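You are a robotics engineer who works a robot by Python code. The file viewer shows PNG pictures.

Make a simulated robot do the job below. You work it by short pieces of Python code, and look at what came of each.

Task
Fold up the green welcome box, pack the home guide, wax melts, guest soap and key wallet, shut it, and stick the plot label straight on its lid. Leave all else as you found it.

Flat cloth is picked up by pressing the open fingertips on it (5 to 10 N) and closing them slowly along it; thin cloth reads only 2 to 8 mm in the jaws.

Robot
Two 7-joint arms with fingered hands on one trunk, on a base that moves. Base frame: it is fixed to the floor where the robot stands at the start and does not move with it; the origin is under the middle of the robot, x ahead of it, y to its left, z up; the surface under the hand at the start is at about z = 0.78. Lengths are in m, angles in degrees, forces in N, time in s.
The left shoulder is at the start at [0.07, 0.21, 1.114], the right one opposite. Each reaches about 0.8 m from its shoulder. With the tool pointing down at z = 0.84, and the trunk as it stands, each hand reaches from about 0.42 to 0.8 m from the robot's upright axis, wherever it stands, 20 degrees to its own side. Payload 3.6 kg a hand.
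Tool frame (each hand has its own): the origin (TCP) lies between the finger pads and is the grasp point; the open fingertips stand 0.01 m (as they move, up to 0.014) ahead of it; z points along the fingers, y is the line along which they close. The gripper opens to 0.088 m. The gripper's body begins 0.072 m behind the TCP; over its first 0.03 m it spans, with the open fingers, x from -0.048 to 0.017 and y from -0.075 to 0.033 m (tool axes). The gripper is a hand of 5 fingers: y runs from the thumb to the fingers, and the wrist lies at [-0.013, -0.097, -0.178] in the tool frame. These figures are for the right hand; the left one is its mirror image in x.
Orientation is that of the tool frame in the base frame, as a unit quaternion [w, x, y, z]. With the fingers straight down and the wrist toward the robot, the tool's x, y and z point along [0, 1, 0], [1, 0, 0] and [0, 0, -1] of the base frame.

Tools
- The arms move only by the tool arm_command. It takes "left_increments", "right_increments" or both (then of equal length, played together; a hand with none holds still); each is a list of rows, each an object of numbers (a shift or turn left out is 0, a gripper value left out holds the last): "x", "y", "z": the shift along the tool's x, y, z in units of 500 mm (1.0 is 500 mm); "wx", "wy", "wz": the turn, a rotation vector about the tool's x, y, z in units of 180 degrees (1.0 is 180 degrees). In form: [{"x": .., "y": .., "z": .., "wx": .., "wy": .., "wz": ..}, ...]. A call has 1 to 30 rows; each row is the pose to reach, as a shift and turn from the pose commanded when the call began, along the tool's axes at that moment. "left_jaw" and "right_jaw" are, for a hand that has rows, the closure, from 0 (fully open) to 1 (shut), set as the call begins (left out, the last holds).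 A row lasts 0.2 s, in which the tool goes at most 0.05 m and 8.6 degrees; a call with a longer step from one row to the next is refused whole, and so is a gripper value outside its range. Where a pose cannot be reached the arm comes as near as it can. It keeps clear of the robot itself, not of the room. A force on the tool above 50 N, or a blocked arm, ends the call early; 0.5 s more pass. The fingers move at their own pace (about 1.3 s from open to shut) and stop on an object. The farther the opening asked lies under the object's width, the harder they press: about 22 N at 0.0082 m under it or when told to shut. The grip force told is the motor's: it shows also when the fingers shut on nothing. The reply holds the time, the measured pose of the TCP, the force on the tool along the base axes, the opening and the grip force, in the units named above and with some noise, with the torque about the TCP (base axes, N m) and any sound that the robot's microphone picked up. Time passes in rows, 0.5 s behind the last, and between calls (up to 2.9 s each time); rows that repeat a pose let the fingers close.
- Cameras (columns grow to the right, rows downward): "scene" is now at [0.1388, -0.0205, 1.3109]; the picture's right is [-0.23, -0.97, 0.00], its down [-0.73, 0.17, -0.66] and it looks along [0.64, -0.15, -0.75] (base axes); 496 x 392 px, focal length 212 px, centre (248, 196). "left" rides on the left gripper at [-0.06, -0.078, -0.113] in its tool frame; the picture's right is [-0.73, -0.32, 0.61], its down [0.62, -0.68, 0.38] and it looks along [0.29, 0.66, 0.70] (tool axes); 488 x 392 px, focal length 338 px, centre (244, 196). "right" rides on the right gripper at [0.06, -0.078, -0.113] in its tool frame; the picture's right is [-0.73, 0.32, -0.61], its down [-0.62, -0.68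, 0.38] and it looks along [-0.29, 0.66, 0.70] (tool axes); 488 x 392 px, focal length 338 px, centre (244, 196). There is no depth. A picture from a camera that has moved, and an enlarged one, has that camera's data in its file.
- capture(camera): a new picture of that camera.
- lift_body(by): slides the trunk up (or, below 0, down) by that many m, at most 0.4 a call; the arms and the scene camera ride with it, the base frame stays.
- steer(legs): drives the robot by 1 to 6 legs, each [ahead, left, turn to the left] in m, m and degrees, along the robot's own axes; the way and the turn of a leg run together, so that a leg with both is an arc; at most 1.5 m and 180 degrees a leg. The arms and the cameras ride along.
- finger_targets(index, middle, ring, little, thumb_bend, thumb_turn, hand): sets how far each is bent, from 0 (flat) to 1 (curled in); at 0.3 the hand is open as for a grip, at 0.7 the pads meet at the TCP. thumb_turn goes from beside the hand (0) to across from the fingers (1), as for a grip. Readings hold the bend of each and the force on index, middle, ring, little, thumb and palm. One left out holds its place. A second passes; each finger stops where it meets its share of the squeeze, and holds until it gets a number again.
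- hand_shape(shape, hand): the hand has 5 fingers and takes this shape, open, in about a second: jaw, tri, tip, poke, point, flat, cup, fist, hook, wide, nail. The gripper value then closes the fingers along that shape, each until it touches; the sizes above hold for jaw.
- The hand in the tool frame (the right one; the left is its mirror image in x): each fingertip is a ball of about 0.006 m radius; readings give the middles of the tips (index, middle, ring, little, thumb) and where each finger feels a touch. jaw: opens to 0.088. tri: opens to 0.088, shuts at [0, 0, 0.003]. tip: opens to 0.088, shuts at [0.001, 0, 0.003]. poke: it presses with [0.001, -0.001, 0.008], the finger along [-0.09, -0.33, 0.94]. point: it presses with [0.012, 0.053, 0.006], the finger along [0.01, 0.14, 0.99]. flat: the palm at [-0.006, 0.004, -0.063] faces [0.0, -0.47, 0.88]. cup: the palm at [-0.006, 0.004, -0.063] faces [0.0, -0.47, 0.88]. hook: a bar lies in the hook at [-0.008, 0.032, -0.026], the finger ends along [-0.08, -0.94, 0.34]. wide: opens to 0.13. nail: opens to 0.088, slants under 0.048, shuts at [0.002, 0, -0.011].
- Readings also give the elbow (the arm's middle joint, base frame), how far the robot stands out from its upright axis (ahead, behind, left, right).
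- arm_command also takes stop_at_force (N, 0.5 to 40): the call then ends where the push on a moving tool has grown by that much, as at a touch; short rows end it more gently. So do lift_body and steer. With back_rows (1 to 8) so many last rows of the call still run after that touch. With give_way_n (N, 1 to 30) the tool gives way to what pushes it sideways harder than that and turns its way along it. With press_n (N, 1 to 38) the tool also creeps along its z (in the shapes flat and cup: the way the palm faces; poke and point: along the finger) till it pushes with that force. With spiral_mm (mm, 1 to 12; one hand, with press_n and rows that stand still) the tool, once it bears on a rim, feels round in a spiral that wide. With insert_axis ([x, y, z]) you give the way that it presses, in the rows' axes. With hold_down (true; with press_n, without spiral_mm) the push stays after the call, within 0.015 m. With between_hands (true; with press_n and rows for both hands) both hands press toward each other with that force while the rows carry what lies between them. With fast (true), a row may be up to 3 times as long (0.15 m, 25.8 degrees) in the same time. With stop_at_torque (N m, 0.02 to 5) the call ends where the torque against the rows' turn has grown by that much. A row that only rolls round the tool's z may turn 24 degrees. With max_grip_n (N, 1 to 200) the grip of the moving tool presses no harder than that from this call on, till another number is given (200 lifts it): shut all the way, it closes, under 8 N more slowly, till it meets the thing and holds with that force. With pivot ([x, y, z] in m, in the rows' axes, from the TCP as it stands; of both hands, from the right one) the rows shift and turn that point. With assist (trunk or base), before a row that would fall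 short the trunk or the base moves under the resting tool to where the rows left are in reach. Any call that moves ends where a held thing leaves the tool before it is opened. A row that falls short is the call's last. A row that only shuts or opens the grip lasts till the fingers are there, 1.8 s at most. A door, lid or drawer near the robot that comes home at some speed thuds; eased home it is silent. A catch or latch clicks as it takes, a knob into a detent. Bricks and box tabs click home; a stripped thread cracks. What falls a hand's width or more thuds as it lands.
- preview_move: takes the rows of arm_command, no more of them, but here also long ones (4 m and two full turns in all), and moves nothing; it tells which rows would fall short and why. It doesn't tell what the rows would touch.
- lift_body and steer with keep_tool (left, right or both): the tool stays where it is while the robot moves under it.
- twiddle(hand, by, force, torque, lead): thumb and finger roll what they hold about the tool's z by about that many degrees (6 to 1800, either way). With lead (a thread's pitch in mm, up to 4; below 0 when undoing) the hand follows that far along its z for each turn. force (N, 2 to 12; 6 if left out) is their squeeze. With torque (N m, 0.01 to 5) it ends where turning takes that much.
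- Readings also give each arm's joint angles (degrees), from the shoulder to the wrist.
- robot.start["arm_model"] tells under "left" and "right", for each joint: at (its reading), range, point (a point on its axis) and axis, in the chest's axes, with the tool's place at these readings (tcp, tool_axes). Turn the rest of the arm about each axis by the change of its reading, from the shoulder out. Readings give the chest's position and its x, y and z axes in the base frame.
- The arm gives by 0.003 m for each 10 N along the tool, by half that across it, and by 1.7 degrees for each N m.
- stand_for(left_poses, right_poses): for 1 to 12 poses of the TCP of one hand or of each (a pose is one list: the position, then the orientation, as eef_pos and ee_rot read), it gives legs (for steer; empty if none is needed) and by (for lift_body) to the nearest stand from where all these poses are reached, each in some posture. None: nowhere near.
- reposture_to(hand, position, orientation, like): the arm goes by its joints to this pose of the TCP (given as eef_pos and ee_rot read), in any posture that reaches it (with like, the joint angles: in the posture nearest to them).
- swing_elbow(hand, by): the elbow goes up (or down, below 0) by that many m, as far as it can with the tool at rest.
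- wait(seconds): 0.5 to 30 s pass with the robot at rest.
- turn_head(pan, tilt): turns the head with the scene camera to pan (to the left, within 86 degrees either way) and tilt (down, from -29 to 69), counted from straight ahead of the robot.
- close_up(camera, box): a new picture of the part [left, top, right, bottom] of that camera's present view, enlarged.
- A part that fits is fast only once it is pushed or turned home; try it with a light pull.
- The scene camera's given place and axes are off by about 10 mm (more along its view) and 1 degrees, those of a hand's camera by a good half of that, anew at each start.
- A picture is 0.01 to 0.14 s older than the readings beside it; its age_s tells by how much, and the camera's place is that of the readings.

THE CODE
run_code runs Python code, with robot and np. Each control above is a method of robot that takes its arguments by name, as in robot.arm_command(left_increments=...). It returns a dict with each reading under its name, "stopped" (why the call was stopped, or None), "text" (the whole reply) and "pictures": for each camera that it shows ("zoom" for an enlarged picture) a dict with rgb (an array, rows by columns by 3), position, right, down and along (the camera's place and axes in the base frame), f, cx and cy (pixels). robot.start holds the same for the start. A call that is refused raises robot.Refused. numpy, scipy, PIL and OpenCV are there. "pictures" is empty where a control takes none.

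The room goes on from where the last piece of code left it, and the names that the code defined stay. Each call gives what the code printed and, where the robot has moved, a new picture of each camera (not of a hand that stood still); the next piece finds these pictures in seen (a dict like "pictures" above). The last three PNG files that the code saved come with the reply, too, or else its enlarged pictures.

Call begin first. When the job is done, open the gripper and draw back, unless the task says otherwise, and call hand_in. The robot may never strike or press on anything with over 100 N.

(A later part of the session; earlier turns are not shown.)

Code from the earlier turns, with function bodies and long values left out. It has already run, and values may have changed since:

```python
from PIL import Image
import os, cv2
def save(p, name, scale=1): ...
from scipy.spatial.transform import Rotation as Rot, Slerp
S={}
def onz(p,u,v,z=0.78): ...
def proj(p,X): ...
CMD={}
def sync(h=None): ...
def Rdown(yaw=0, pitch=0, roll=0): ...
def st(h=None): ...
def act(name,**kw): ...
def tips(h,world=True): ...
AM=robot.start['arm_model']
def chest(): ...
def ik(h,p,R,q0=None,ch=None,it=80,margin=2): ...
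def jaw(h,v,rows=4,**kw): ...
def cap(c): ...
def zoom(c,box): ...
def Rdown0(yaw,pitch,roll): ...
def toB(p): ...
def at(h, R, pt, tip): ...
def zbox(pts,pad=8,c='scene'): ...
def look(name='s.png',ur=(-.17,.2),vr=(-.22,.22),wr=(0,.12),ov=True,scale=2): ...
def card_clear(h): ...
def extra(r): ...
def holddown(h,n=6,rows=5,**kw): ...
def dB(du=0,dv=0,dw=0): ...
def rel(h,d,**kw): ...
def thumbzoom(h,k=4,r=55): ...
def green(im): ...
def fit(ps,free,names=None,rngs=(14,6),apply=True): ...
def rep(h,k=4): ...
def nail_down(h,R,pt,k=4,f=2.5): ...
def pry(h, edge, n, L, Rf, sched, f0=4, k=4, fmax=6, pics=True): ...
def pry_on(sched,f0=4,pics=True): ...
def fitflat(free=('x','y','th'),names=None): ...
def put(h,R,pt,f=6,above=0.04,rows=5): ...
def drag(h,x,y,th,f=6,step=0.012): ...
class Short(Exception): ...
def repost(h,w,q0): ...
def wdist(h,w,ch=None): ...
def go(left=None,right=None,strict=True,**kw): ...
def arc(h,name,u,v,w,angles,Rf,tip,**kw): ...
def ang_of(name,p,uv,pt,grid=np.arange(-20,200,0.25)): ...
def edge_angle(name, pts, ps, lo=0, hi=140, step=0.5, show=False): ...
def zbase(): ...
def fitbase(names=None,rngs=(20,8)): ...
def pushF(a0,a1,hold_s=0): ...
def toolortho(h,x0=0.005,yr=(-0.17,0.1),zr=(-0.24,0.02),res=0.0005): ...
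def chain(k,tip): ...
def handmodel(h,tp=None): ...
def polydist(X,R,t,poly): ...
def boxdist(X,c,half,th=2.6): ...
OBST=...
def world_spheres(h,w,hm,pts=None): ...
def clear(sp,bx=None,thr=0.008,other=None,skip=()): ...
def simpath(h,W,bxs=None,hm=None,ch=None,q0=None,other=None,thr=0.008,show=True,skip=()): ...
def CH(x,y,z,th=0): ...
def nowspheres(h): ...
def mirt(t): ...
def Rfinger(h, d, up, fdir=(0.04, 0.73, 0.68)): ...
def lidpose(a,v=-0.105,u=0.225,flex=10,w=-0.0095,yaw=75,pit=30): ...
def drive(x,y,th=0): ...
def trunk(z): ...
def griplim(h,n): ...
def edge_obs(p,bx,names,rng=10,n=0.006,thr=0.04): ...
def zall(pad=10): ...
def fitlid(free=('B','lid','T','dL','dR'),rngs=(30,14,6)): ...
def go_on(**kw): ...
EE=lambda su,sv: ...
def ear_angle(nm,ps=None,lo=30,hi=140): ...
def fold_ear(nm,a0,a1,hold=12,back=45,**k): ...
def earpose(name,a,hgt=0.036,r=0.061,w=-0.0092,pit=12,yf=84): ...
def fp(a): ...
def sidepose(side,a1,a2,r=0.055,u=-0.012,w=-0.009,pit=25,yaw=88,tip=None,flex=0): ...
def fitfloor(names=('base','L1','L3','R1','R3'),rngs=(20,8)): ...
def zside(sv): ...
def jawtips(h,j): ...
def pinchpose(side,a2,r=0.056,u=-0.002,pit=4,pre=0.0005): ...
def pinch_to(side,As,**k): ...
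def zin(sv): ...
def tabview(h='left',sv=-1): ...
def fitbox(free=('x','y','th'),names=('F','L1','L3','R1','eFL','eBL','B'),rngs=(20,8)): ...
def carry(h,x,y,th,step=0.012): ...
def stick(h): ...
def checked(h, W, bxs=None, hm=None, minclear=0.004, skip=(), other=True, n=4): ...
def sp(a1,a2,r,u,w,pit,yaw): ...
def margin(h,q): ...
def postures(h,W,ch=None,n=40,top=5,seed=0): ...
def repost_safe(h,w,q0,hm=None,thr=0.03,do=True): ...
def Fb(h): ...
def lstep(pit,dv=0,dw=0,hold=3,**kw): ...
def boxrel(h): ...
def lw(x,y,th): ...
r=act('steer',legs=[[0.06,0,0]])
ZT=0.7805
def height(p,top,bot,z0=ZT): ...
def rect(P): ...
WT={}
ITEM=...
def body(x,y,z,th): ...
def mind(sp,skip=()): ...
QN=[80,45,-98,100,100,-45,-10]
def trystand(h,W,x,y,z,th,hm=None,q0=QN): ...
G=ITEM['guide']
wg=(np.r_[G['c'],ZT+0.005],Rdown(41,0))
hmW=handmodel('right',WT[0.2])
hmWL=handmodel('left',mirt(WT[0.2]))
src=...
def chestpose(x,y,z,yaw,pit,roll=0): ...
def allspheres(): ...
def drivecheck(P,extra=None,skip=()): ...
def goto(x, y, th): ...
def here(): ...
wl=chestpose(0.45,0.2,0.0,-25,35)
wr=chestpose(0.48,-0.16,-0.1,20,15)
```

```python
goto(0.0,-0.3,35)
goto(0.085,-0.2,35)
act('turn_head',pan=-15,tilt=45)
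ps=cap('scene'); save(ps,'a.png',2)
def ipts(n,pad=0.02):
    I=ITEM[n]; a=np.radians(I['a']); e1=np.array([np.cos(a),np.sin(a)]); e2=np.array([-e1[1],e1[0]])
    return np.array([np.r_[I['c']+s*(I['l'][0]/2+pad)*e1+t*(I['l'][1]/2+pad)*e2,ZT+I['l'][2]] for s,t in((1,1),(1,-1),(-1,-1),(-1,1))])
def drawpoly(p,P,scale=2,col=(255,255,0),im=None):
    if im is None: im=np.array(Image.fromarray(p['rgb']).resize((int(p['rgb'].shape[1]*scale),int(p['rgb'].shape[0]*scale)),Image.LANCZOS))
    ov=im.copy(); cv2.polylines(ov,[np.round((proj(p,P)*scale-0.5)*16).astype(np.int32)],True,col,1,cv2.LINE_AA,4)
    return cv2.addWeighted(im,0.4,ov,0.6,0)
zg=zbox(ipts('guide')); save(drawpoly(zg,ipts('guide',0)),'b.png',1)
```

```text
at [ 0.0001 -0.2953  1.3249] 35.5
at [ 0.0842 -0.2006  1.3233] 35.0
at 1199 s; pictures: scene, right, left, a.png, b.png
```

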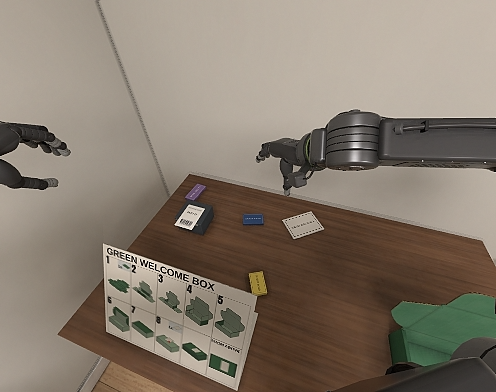

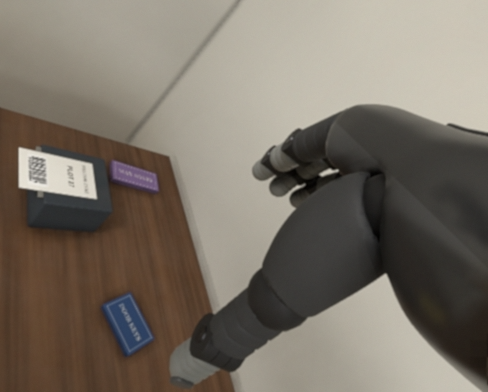

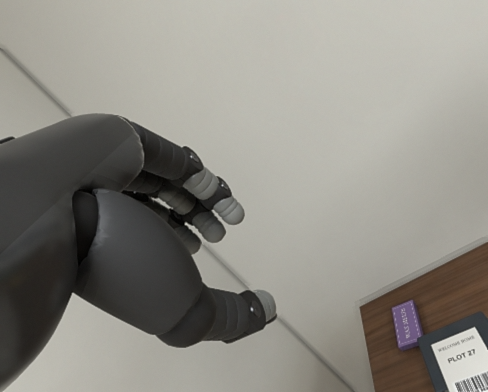

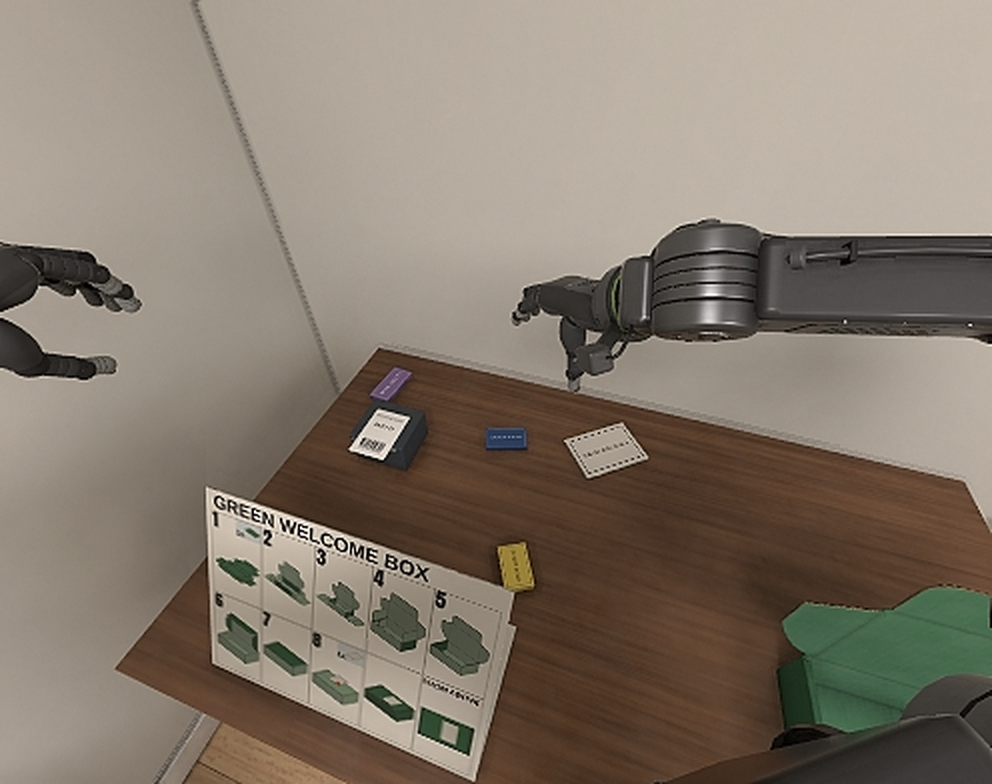

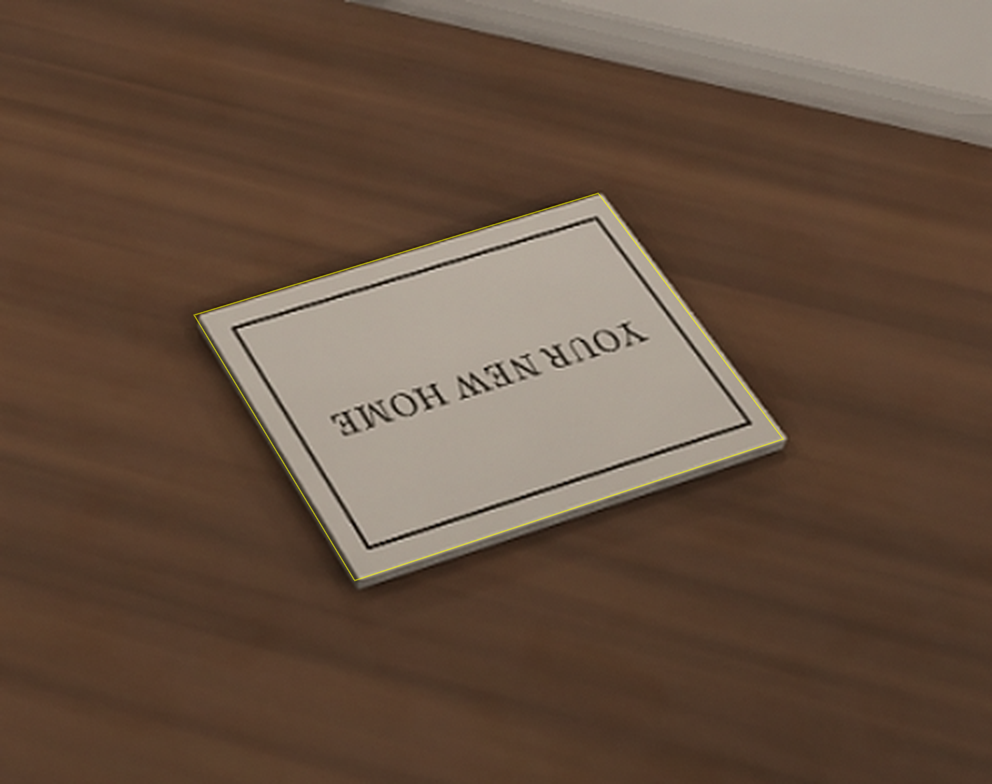

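```python
zs=zbox(ipts('soap',0.04)); save(drawpoly(zs,ipts('soap',0)),'a.png',1)
zw=zbox(np.r_[ipts('wax',0.02),[(0.57,0.22,0.85),(0.57,0.34,0.85),(0.6,0.21,0.78)]]); save(drawpoly(zw,ipts('wax',0)),'b.png',1)
zc=zoom('scene',[100,290,250,392]); save(zc,'c.png',2)
V2=dict(soap=zs,wax=zw)
```

```text
at 1199 s; pictures: a.png, b.png, c.png
```

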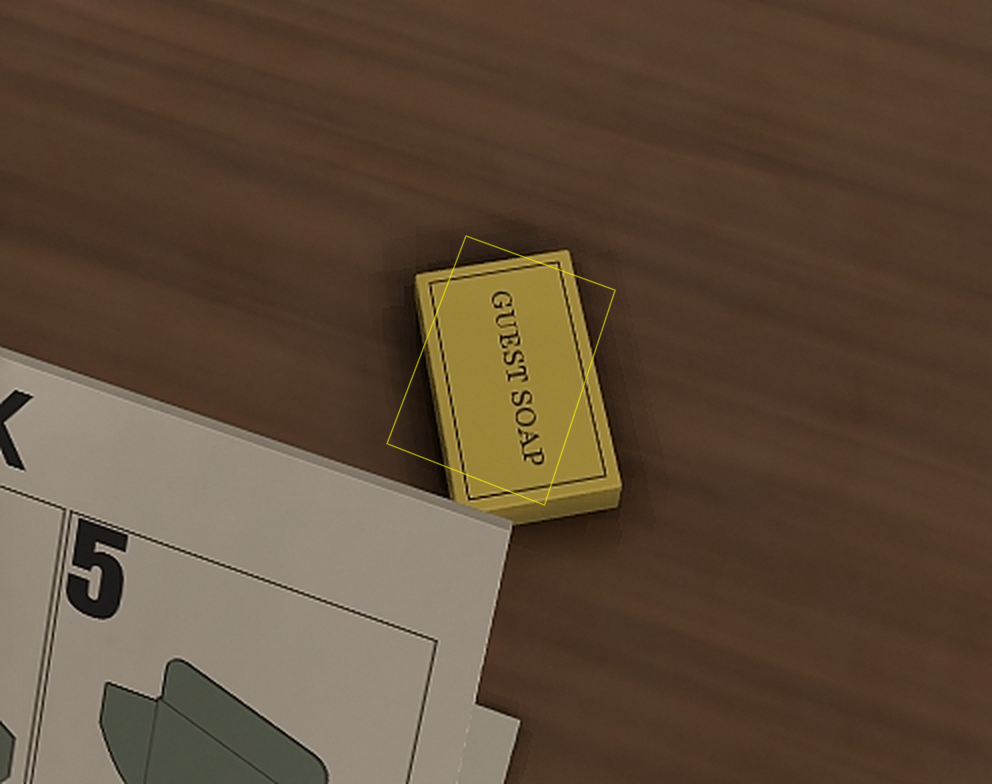

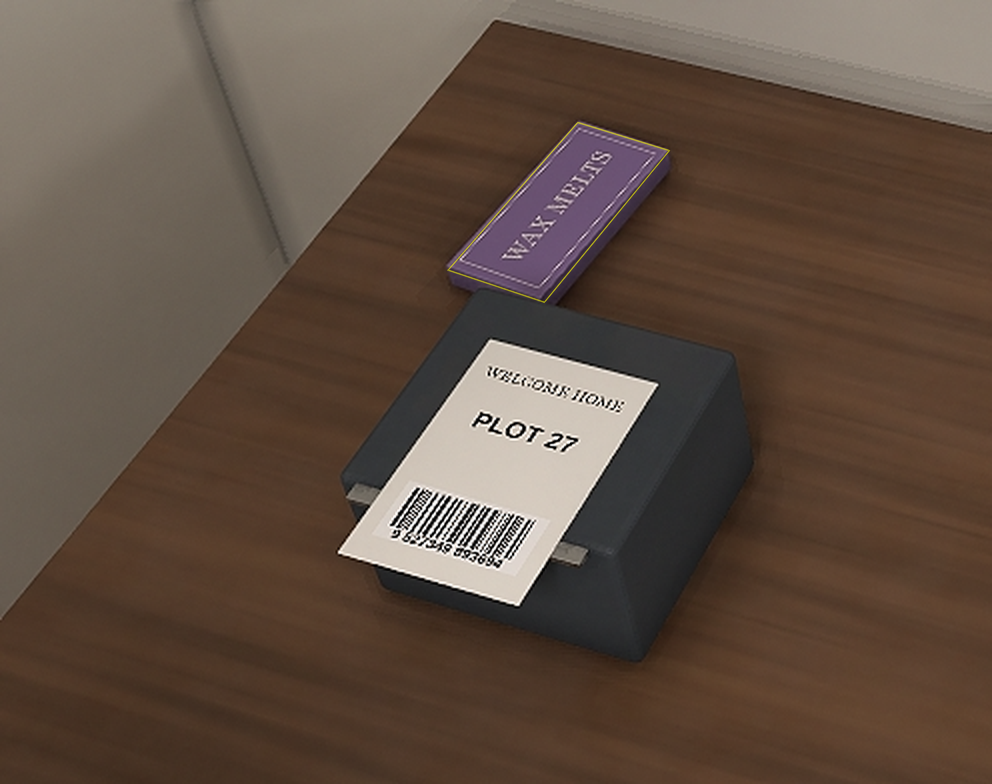

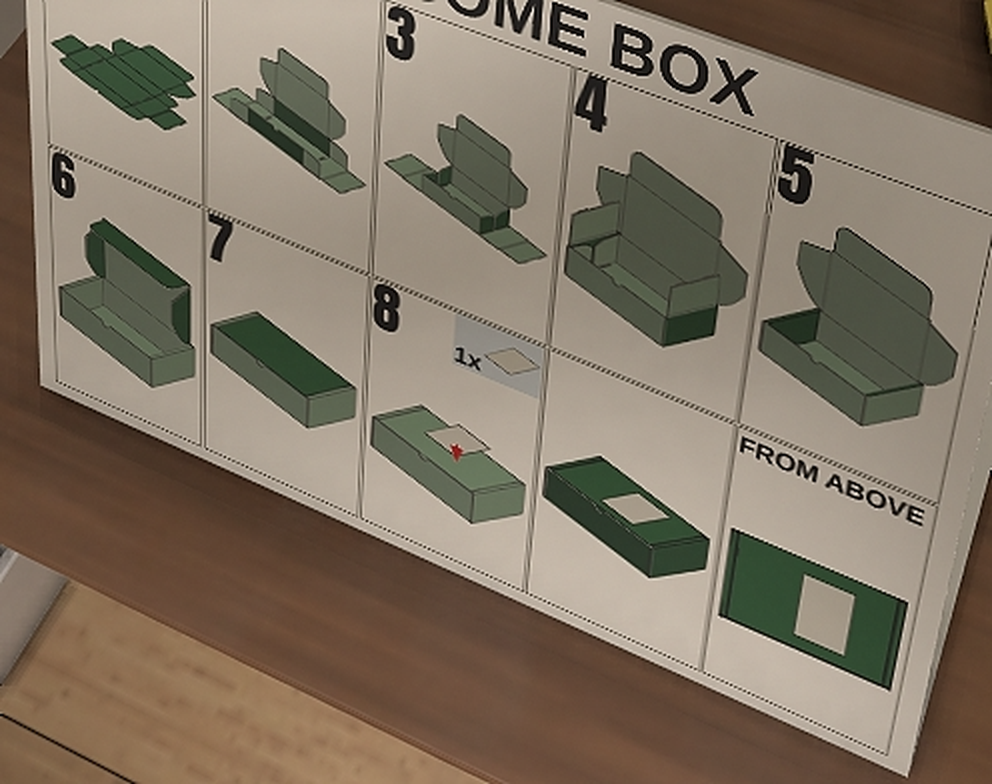

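```python
zs=V2['soap']
h=height(zs,(622,482),(618,507)); print('soap h',h)
r_=rect([onz(zs,u/2,v/2,ZT+h) for u,v in((415,274),(569,250),(622,482),(456,510))]); print(r_)
zw=V2['wax']
print('label',rect([onz(zw,u/2,v/2,0.853) for u,v in((489,340),(658,382),(520,606),(337,553))]))
zc=zoom('scene',[200,340,250,385]); save(zc,'c.png',2)
im=zc['rgb']
```

```text
soap h 0.01992516934682098
{'c': array([ 0.5004, -0.0602]), 'l': [0.05, 0.073], 'a': [-59.9, -149.6]}
label {'c': array([0.6361, 0.2798]), 'l': [0.0767, 0.1149], 'a': [-86.9, -177.3]}
at 1199 s; pictures: c.png
```

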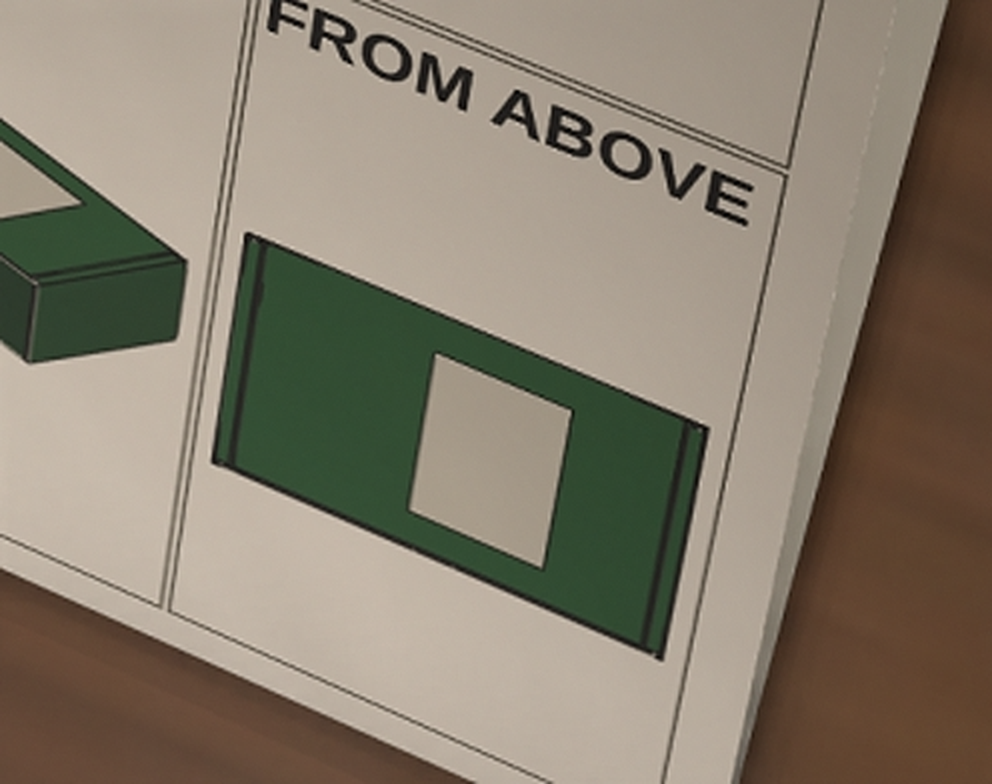

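```python
ITEM['soap']=dict(c=np.array([0.5004,-0.0602]),l=(0.073,0.05,0.02),a=30.2)
ITEM['guide']['c']=np.array([0.8158,-0.1593])
Hh=cv2.getPerspectiveTransform(np.float32([(246,232),(709,428),(663,660),(212,462)]),np.float32([(0.084,0.1284),(0.084,-0.1284),(-0.084,-0.1284),(-0.084,0.1284)]))
L=cv2.perspectiveTransform(np.float32([[(434,351),(573,409),(544,570),(408,510)]]),Hh)[0]; print(L,L.mean(0))
drivecheck([(0.085,-0.2,1.2,35)])
act('lift_body',by=-0.12)
G=ITEM['guide']; Rg=Rdown(41,0)
e1=np.array([np.cos(np.radians(-49)),np.sin(np.radians(-49)),0])
print(Rg[:,0],e1)
wg=(np.r_[G['c'],ZT]-Rg@[-0.003,0,0],Rg)
W=[(np.array([0.68,-0.13,1.02]),Rdown(45,5)),(wg[0]+[0,0,0.12],Rg),(wg[0]+[0,0,0.03],Rg)]
simpath('right',W,thr=0.06,other=nowspheres('left')); print([wdist('right',w) for w in W],wdist('right',wg))
```

```text
[[ 0.0578  0.0189]
 [ 0.0585 -0.0581]
 [-0.0581 -0.0584]
 [-0.0577  0.0184]] [ 0.0001 -0.0198]
[ 0.085 -0.2    1.2   35.   ] (117.0, 'T/Rupper:117') (74.0, 'table/col:74')
[-0.6561  0.7547  0.    ] [ 0.6561 -0.7547  0.    ]
0 [ 111   70 -118  115   63  -47   47] e=0 
1 [  94   54 -123   73   91  -27   17] e=0 
2 [  81   48 -121   61   96  -17   11] e=0 table/index2:30 table/indextip:23 table/little2:49 table/littletip:43 table/middle2:28 table/middletip:21 table/ring2:31 table/ringtip:24 table/thumb2:30 table/thumbtip:22
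[np.float64(0.36961619942679924), np.float64(0.5164687882763608), np.float64(0.5454694477820481)] 0.5580345462994675
at 1201 s; pictures: scene, right, left
```

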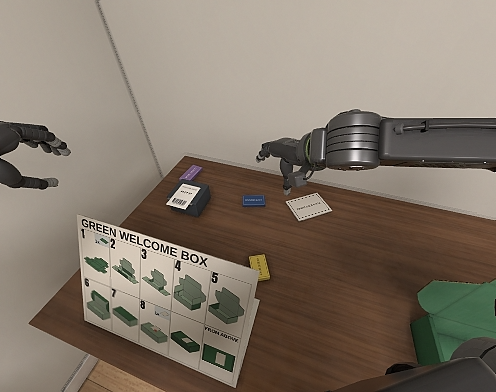

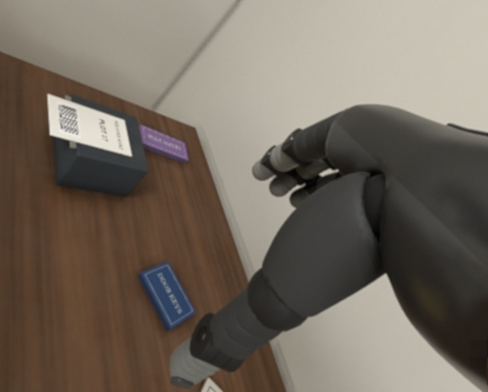

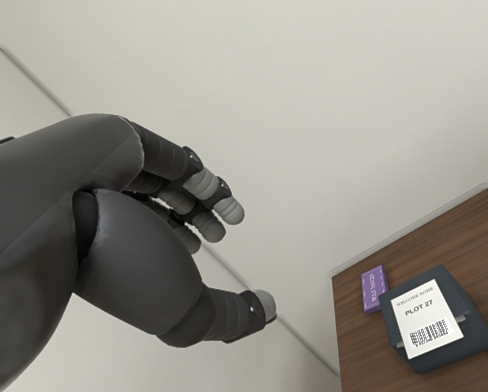

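```python
go(right=W[:2],right_jaw=0.08,step=0.025,quiet=True)
go(right=(wg[0]+[0,0,0.015],Rg),step=0.015,hold=2)
print(S['right_fingertips'])
def toI(n,P):
    I=ITEM[n]; R=Rot.from_euler('z',I['a'],degrees=True).as_matrix(); return (np.array(P)-np.r_[I['c'],ZT])@R
print(np.round(toI('guide',tips('right')),4))
pr=cap('right'); save(drawpoly(pr,ipts('guide',0)),'a.png',1)
zg=zbox(ipts('guide',0.03)); im=drawpoly(zg,ipts('guide',0))
for t in proj(zg,tips('right')): cv2.circle(im,tuple(np.round(t*2).astype(int)),3,(255,0,0),-1)
save(im,'b.png',1)
```

```text
right: p=[ 0.8155 -0.1576  0.7953] dcmd=[ 1.6682 -0.5641 -0.2   ]mm/0.3deg F=[0.7, 0.2, -0.4] ff=[0.0, 0.0, 0.0, 0.0, 0.0, 0.0] gap=0.1204 q=[76.8, 47.3, -116.6, 58.5, 95.9, -17.5, 8.7]
[[0.0051, 0.0649, -0.0081], [-0.0095, 0.0657, -0.0074], [-0.0226, 0.0663, -0.0101], [-0.0385, 0.0621, -0.0277], [-0.0002, -0.066, -0.0094]]
[[-0.007   0.0658  0.0229]
 [ 0.0076  0.0666  0.0222]
 [ 0.0207  0.0673  0.0249]
 [ 0.0367  0.0632  0.0425]
 [-0.0009 -0.0651  0.0242]]
at 1207 s; pictures: scene, right, a.png, b.png
```

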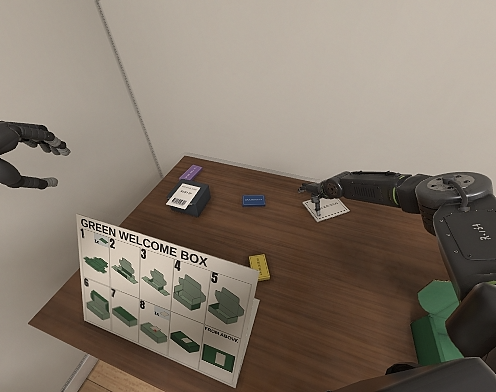

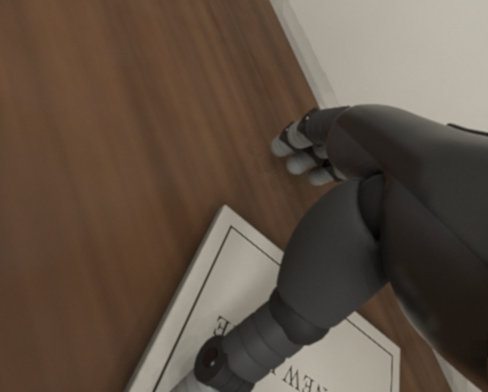

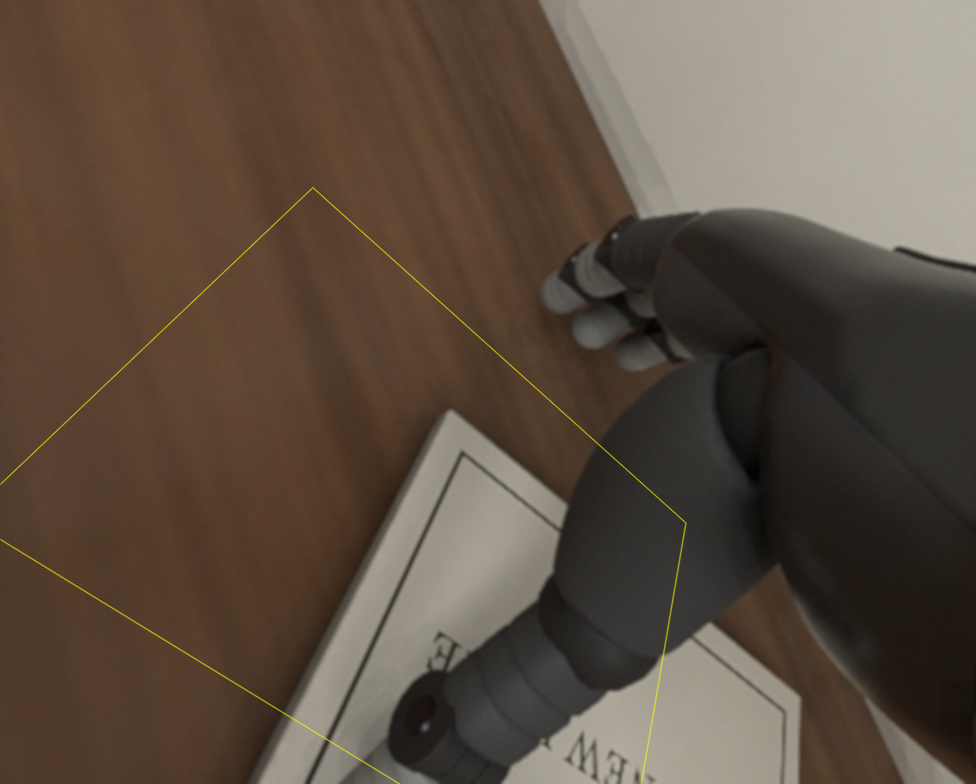

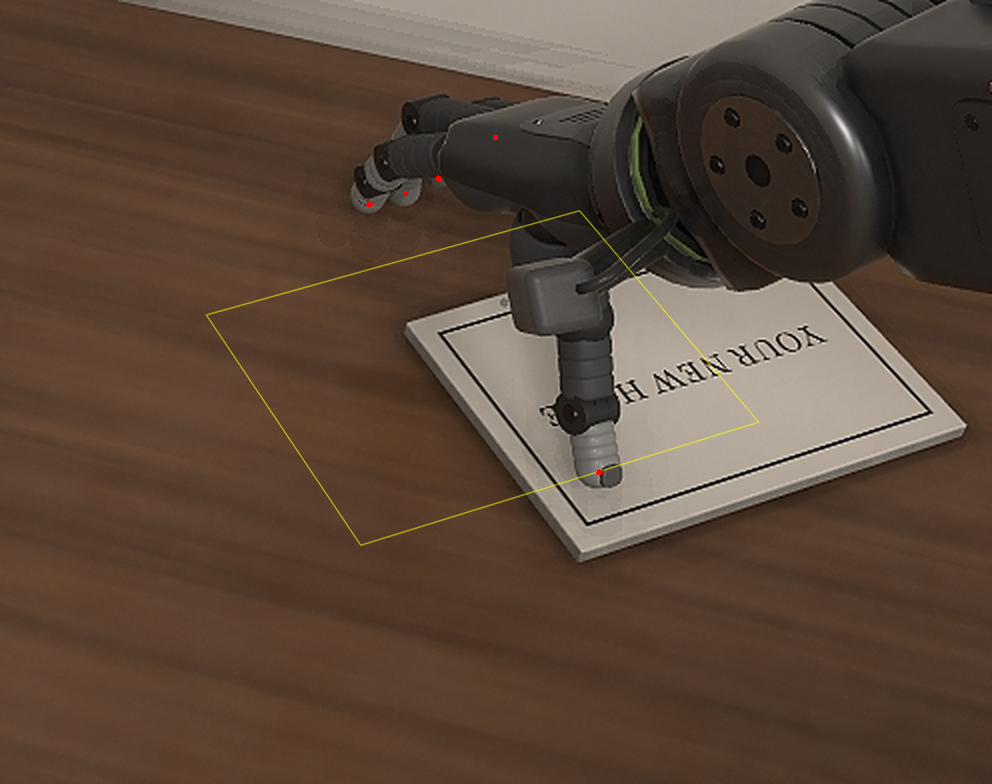

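```python
print(r['text'] if False else '')
P=[onz(zg,u/2,v/2,ZT+0.0045) for u,v in((404,324),(580,553),(967,423))]; print(P)
go(right=(wg[0]+[-0.03,0.03,0.14],Rg),step=0.02,hold=2)
ITEM['guide']['c']=((P[0]+P[2])/2)[:2]; ITEM['guide']['a']=np.degrees(np.arctan2(*(P[2]-P[1])[1::-1])); print(ITEM['guide'])
zg=zbox(ipts('guide',0.03)); save(drawpoly(zg,ipts('guide',0)),'b.png',1)
```

```text
[array([ 0.8268, -0.1328,  0.785 ]), array([ 0.7491, -0.2025,  0.785 ]), array([ 0.8487, -0.3134,  0.785 ])]
right: p=[ 0.7846 -0.1274  0.9207] dcmd=[ 0.7682 -0.3641  0.2   ]mm/0.3deg F=[-0.4, 0.1, -0.8] ff=[0.0, 0.1, 0.0, 0.1, 0.0, 0.0] gap=0.1204 q=[94.8, 55.9, -117.4, 82.2, 75.9, -33.2, 31.9]
{'c': array([ 0.8378, -0.2231]), 'l': (0.148, 0.105, 0.0045), 'a': np.float64(-48.0543441656511)}
at 1209 s; pictures: scene, right, b.png
```

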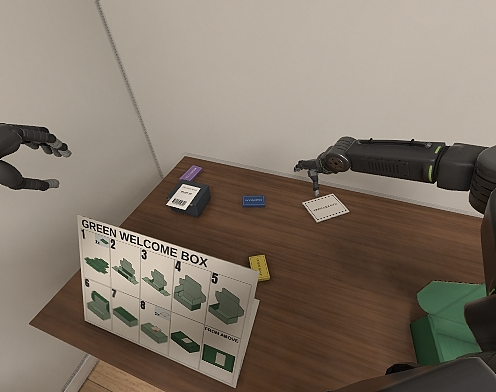

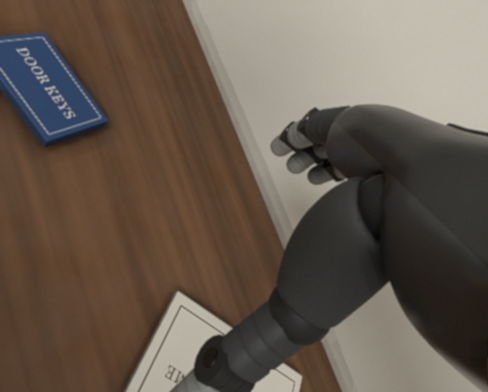

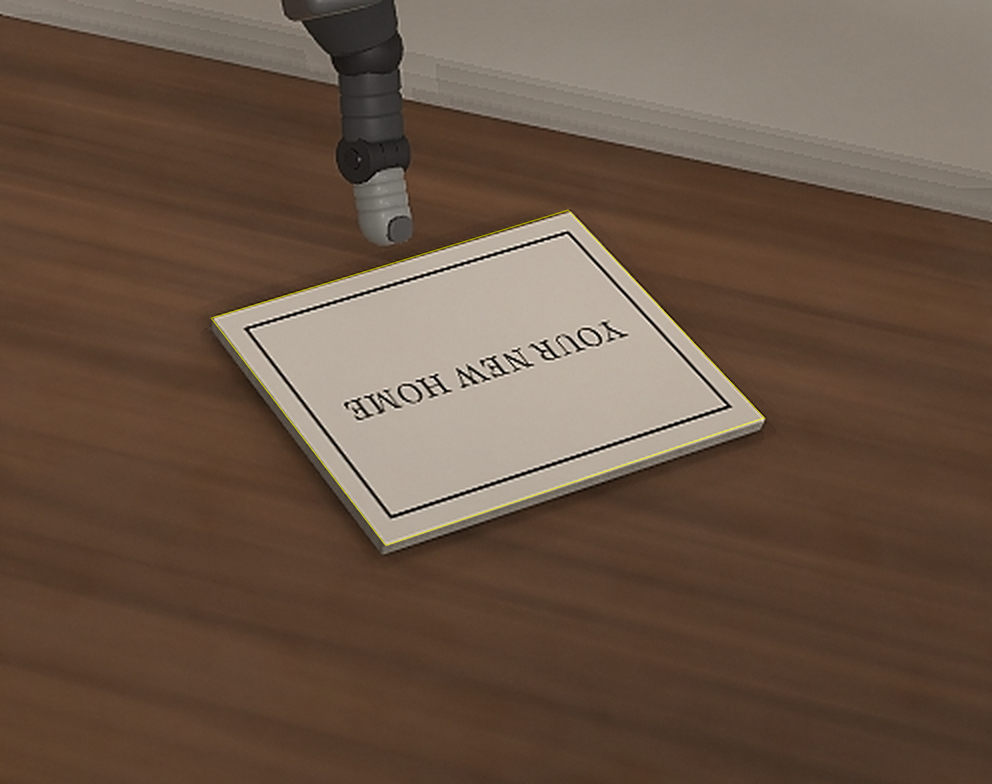

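```python
G=ITEM['guide']; Rg=Rdown(G['a']+90,0)
wg=(np.r_[G['c'],ZT]-Rg@[-0.003,0,0],Rg)
W=[(wg[0]+[0,0,0.1],Rg),(wg[0]+[0,0,0.015],Rg),(wg[0]+[0,0,0.0],Rg)]
simpath('right',W,thr=0.08,other=nowspheres('left'),skip=('table',)); print([wdist('right',w) for w in W])
go(right=W[:2],step=0.015,hold=2)
print(np.round(toI('guide',tips('right')),4))
pr=cap('right'); save(drawpoly(pr,ipts('guide',0)),'a.png',1)
zg=zbox(ipts('guide',0.03)); im=drawpoly(zg,ipts('guide',0))
for t in proj(zg,tips('right')): cv2.circle(im,tuple(np.round(t*2).astype(int)),3,(255,0,0),-1)
save(im,'b.png',1)
```

```text
0 [  85   59 -113   65  104  -27   -6] e=0 T/fore:56 T/upper:54 wallB/little2:74 wallB/littletip:71 wallB/ring2:78 wallB/ringtip:77
1 [  69   52 -106   51  116  -21  -22] e=0 lid/fore:78 lid/upper:76 T/fore:45 T/upper:43 dL/fore:79 dL/upper:77 wallB/little2:74 wallB/littletip:71 wallB/ring2:78 wallB/ringtip:77
2 [  66   50 -103   47  119  -21  -26] e=0 lid/fore:73 lid/upper:71 T/fore:47 T/upper:45 dL/fore:69 dL/upper:67 wallB/little2:74 wallB/littletip:71 wallB/ring2:78 wallB/ringtip:77
[np.float64(0.5356711595340179), np.float64(0.5652348369983217), np.float64(0.5716064897781684)]
right: p=[ 0.8361 -0.2202  0.7947] dcmd=[ 0.3214  0.6703 -0.8   ]mm/0.3deg F=[-0.6, 0.4, -1.1] ff=[0.0, 0.0, 0.1, 0.0, 0.0, 0.0] gap=0.1204 q=[70.4, 53.4, -105.3, 53.7, 112.1, -21.8, -17.6]
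[[-0.0082  0.0656  0.0221]
 [ 0.0064  0.0664  0.0213]
 [ 0.0195  0.067   0.024 ]
 [ 0.0354  0.0628  0.0416]
 [-0.0032 -0.0653  0.0238]]
at 1212 s; pictures: scene, right, a.png, b.png
```

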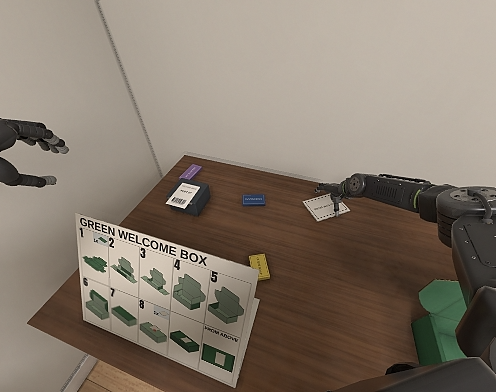

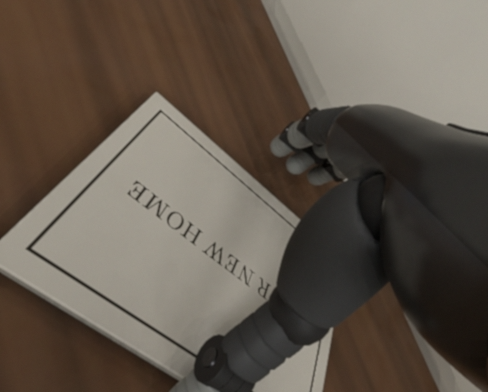

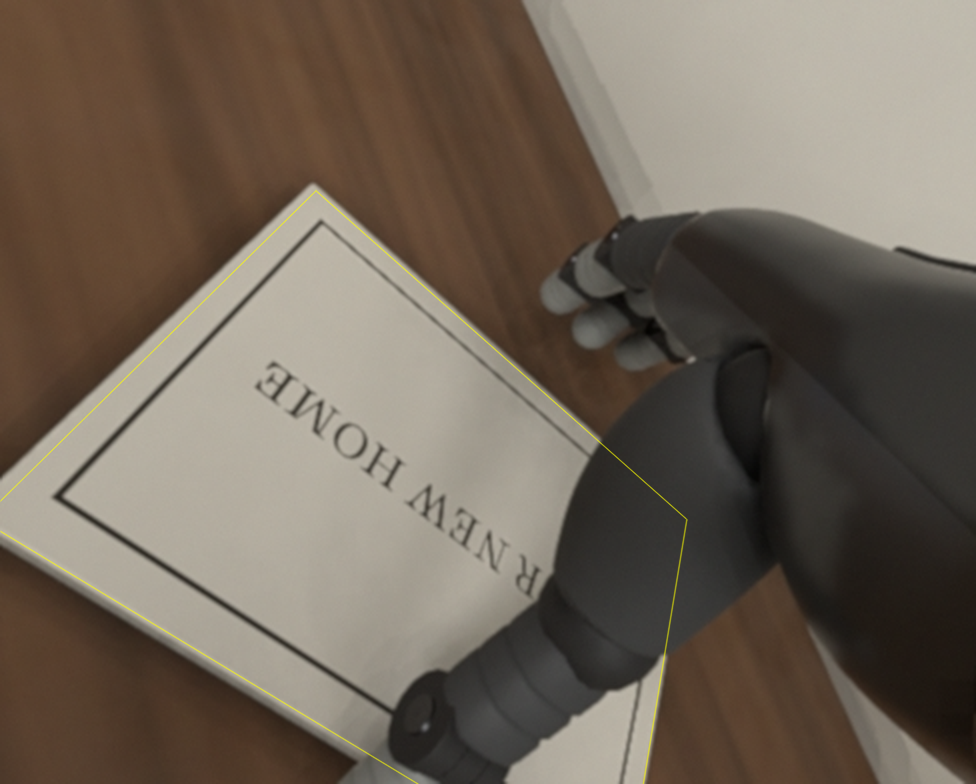

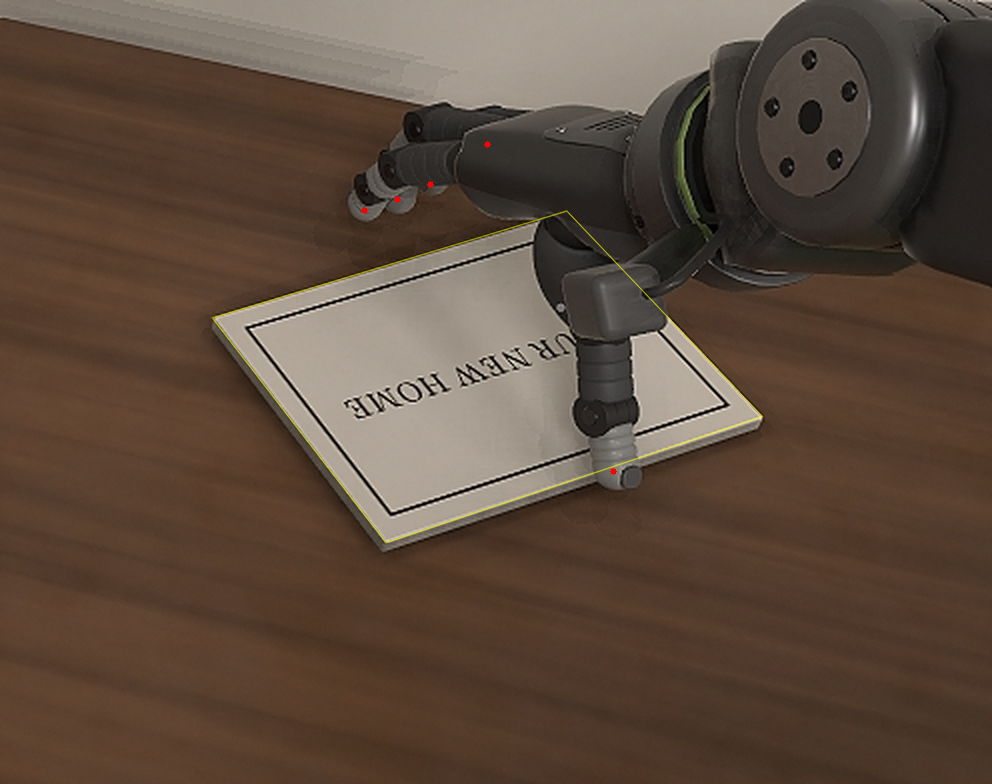

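```python
Rg=Rdown(G['a']+90,0.3)
p0=wg[0]+e1*0.001
go(right=(p0+[0,0,0.008],Rg),right_jaw=0.13,step=0.004,hold=3,quiet=True)
print(S['right_finger_gap'],np.round(toI('guide',tips('right')),4))
r=go(right=(p0+[0,0,-0.005],Rg),step=0.001,stop_at_force=2.5)
print(np.round(toI('guide',tips('right')),4))
r=jaw('right',0.3,rows=10,press_n=4,max_grip_n=7); sync('right'); st('right')
print(S['right_grip_force'],np.round(toI('guide',tips('right')),4),S.get('right_touch'))
zg=zbox(ipts('guide',0.03)); save(zg,'b.png',2)
```

```text
0.1137 [[-0.0042  0.0623  0.012 ]
 [ 0.0099  0.062   0.0108]
 [ 0.0236  0.0627  0.0142]
 [ 0.037   0.0586  0.0312]
 [-0.0002 -0.0627  0.0133]]
  > stopped in row 9 (right hand): the force on the tool changed by as much as was asked; the commanded pose now lies on the row's line, as far along as the tool got
right: p=[ 0.8389 -0.2218  0.7812] dcmd=[0. 0. 0.]mm/0.0deg F=[-1.0, 0.5, 0.4] ff=[0.0, 0.5, 0.0, 0.0, 0.0, 0.1] gap=0.1133 q=[66.9, 51.7, -101.8, 50.0, 114.6, -21.4, -22.4]
[[-0.0048  0.0639  0.0065]
 [ 0.0091  0.0641  0.0051]
 [ 0.023   0.0643  0.0088]
 [ 0.0364  0.0603  0.0258]
 [-0.0004 -0.0612  0.0062]]
right: p=[ 0.8374 -0.2218  0.7836] dcmd=[0. 0. 0.]mm/0.0deg F=[0.2, 0.6, 4.4] ff=[4.1, 3.4, 0.5, 0.0, 5.8, 0.0] gap=0.1016 q=[67.1, 52.1, -102.0, 50.6, 114.1, -21.1, -21.7]
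7.1 [[-0.0053  0.0572  0.0055]
 [ 0.0078  0.058   0.0059]
 [ 0.0228  0.0578  0.0081]
 [ 0.0362  0.0487  0.0203]
 [-0.0016 -0.0569  0.0046]] [[0.0045, 0.053, -0.002], [-0.0083, 0.0613, 0.004], [-0.0225, 0.0531, -0.0021], None, [0.0014, -0.0534, -0.0022]]
at 1219 s; pictures: scene, right, b.png
```

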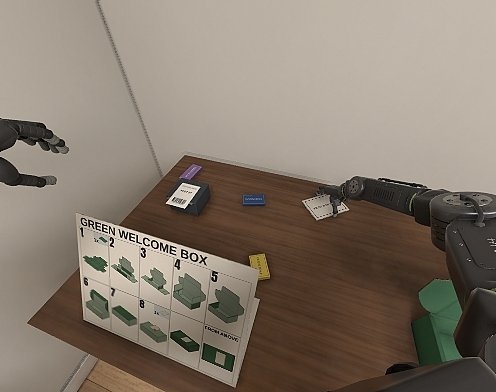

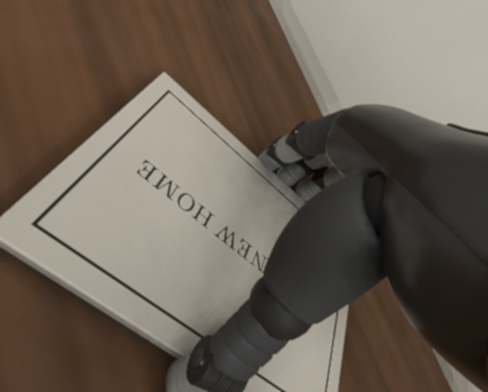

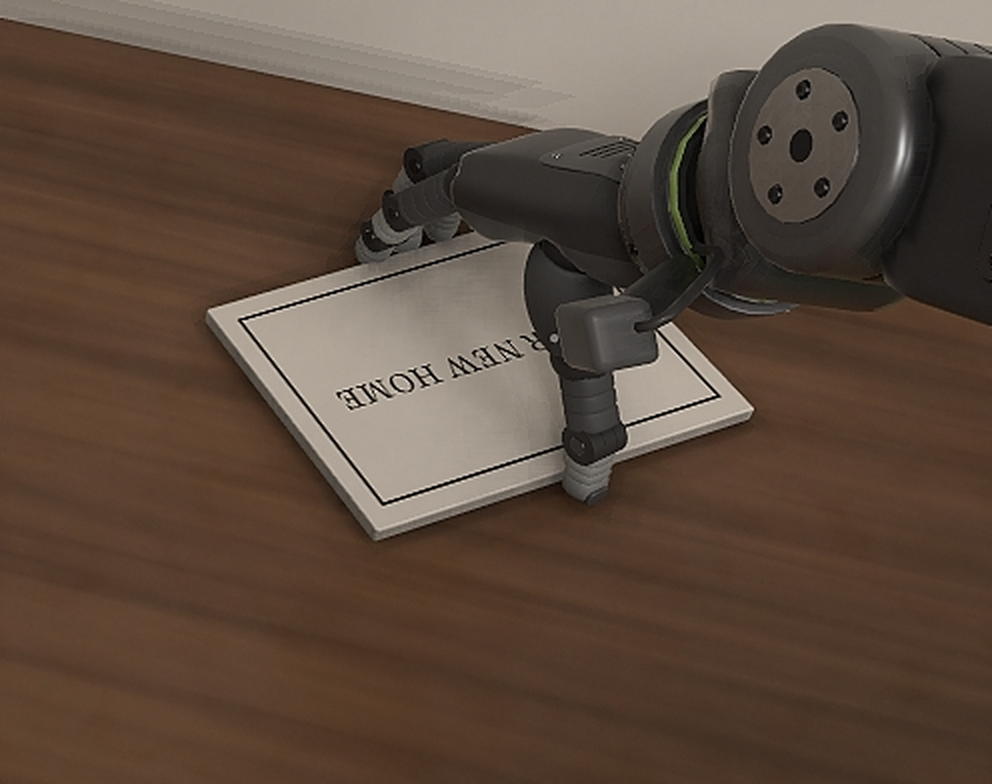

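```python
p,R=CMD['right']
r=go(right=(p+[0,0,0.012],R),step=0.002,hold=3,strict=False)
print(S['right_grip_force'],np.round(toI('guide',tips('right')),4),S.get('right_touch'))
zg=zbox(ipts('guide',0.03)); save(zg,'b.png',2)
```

```text
right: p=[ 0.8381 -0.2218  0.7929] dcmd=[ 0.7  0.  -2.7]mm/0.5deg F=[-0.5, -0.1, -0.5] ff=[5.1, 1.5, 0.0, 0.1, 6.6, 0.1] gap=0.1012 q=[69.3, 53.3, -103.5, 52.9, 111.9, -22.0, -18.7]
7.6 [[-0.0062  0.0573  0.015 ]
 [ 0.0086  0.0588  0.0135]
 [ 0.023   0.0584  0.0169]
 [ 0.0364  0.0495  0.0292]
 [-0.0009 -0.0564  0.0143]] [[0.0048, 0.0523, -0.0012], [-0.0092, 0.0515, -0.0009], None, None, [0.0005, -0.0531, -0.0026]]
at 1221 s; pictures: scene, right, b.png
```

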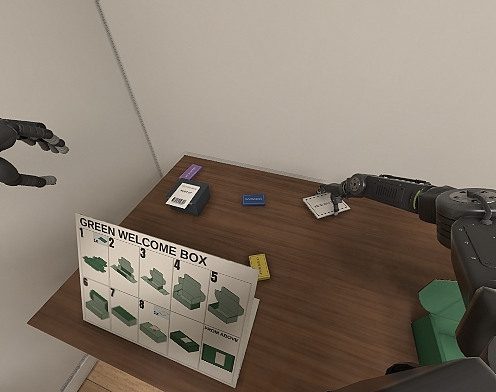

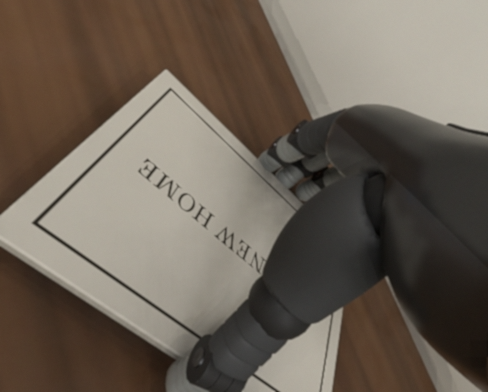

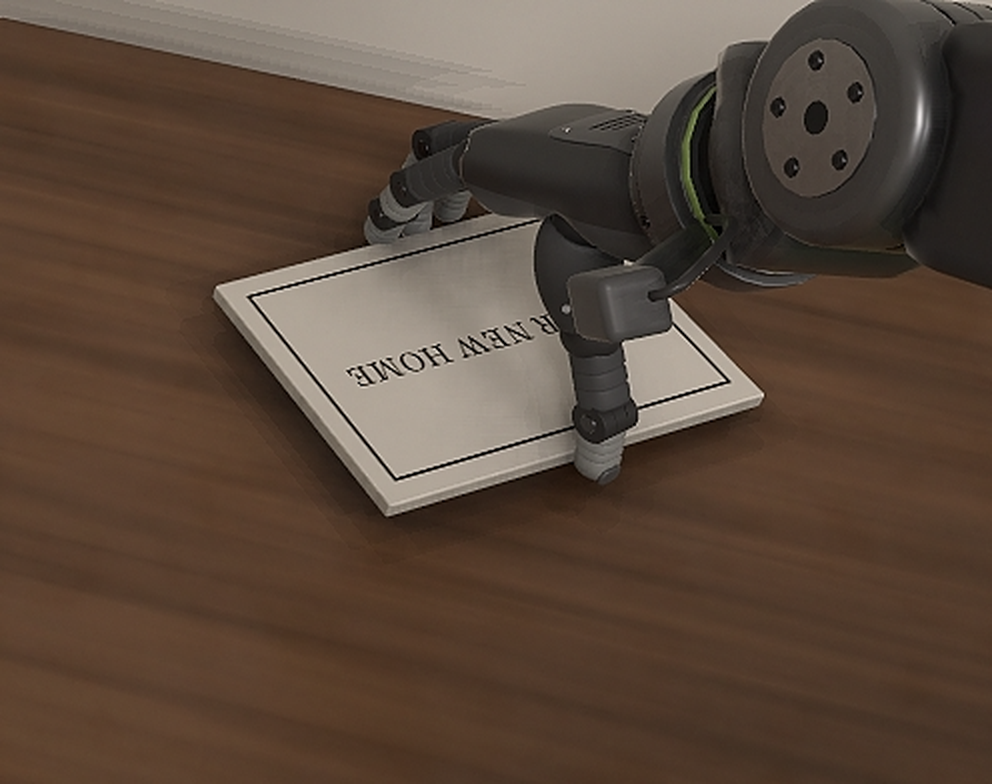

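```python
a0=cap('right'); act('wait',seconds=6); a1=cap('right')
save(np.hstack([a0['rgb'],a1['rgb']]),'a.png',1); st('right'); print(S['right_touch'])
p,R=CMD['right']
W=[(p+[-0.05,0.0,0.03],R),(np.array([0.68,-0.20,0.87]),R),(np.array([0.62,-0.20,0.92]),R)]
simpath('right',W,thr=0.08,other=nowspheres('left'),skip=('table',)); print([wdist('right',w) for w in W])
```

```text
right: p=[ 0.8381 -0.2218  0.7932] dcmd=[ 0.7  0.  -2.4]mm/0.5deg F=[0.2, 0.0, 0.3] ff=[0.0, 0.0, 0.0, 0.0, 0.1, 0.0] gap=0.0958 q=[69.3, 53.3, -103.5, 52.9, 111.9, -22.0, -18.7]
[[0.0048, 0.0523, -0.0012], [-0.0092, 0.0515, -0.0009], None, None, [0.0005, -0.0531, -0.0026]]
0 [  85   62 -123   77   83  -17   19] e=0 T/fore:39 T/upper:37
1 [  89   75 -118  110   44  -34   55] e=0 T/fore:24 T/upper:32
2 [  94   82 -116  127   44  -47   58] e=0 T/fore:31 T/upper:45
[np.float64(0.5046493591609641), np.float64(0.39164987876036644), np.float64(0.3185947691485289)]
at 1227 s; pictures: scene, right, a.png
```

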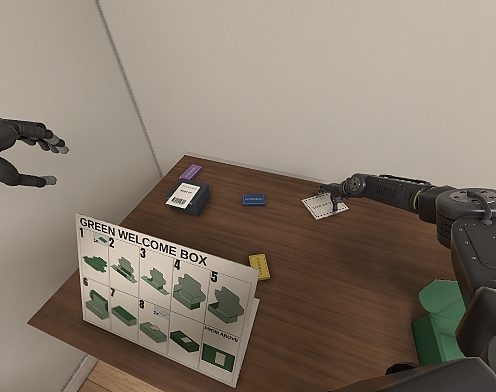

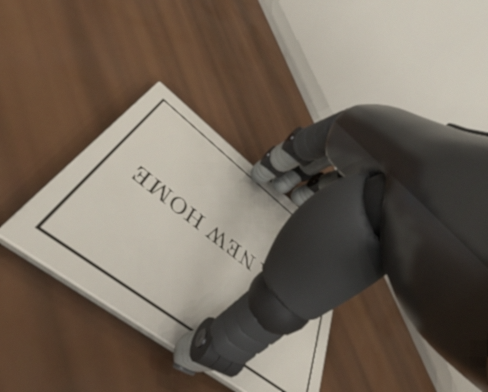

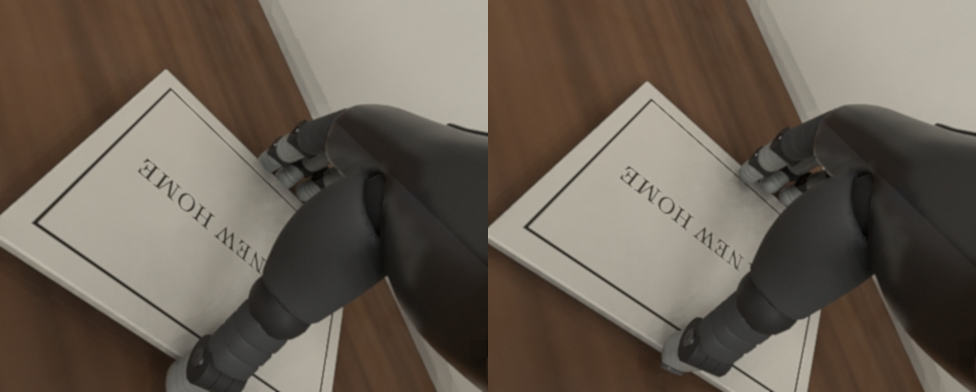

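```python
sync('right')
go(right=(CMD['right'][0]+[0,0,0.004],Rg),right_jaw=0.1,hold=4,max_grip_n=200,quiet=True)
pr=cap('right'); save(drawpoly(pr,ipts('guide',0)),'a.png',1)
print(S['right_elbow'],here())
drivecheck([(-0.1,-0.2,1.2,35),(-0.3,-0.25,1.2,35)],skip=('table',))
```

```text
[0.5516, -0.4156, 1.1233] (np.float64(0.0834), np.float64(-0.2027), np.float64(1.2002), np.float64(35.048813270218))
[-0.1 -0.2  1.2 35. ] (29.0, 'T/Rupper:29') (98.0, 'table/col:98')
[-0.3  -0.25  1.2  35.  ] (41.0, 'dL/Rfore:41') (150, '')
at 1228 s; pictures: scene, right, a.png
```

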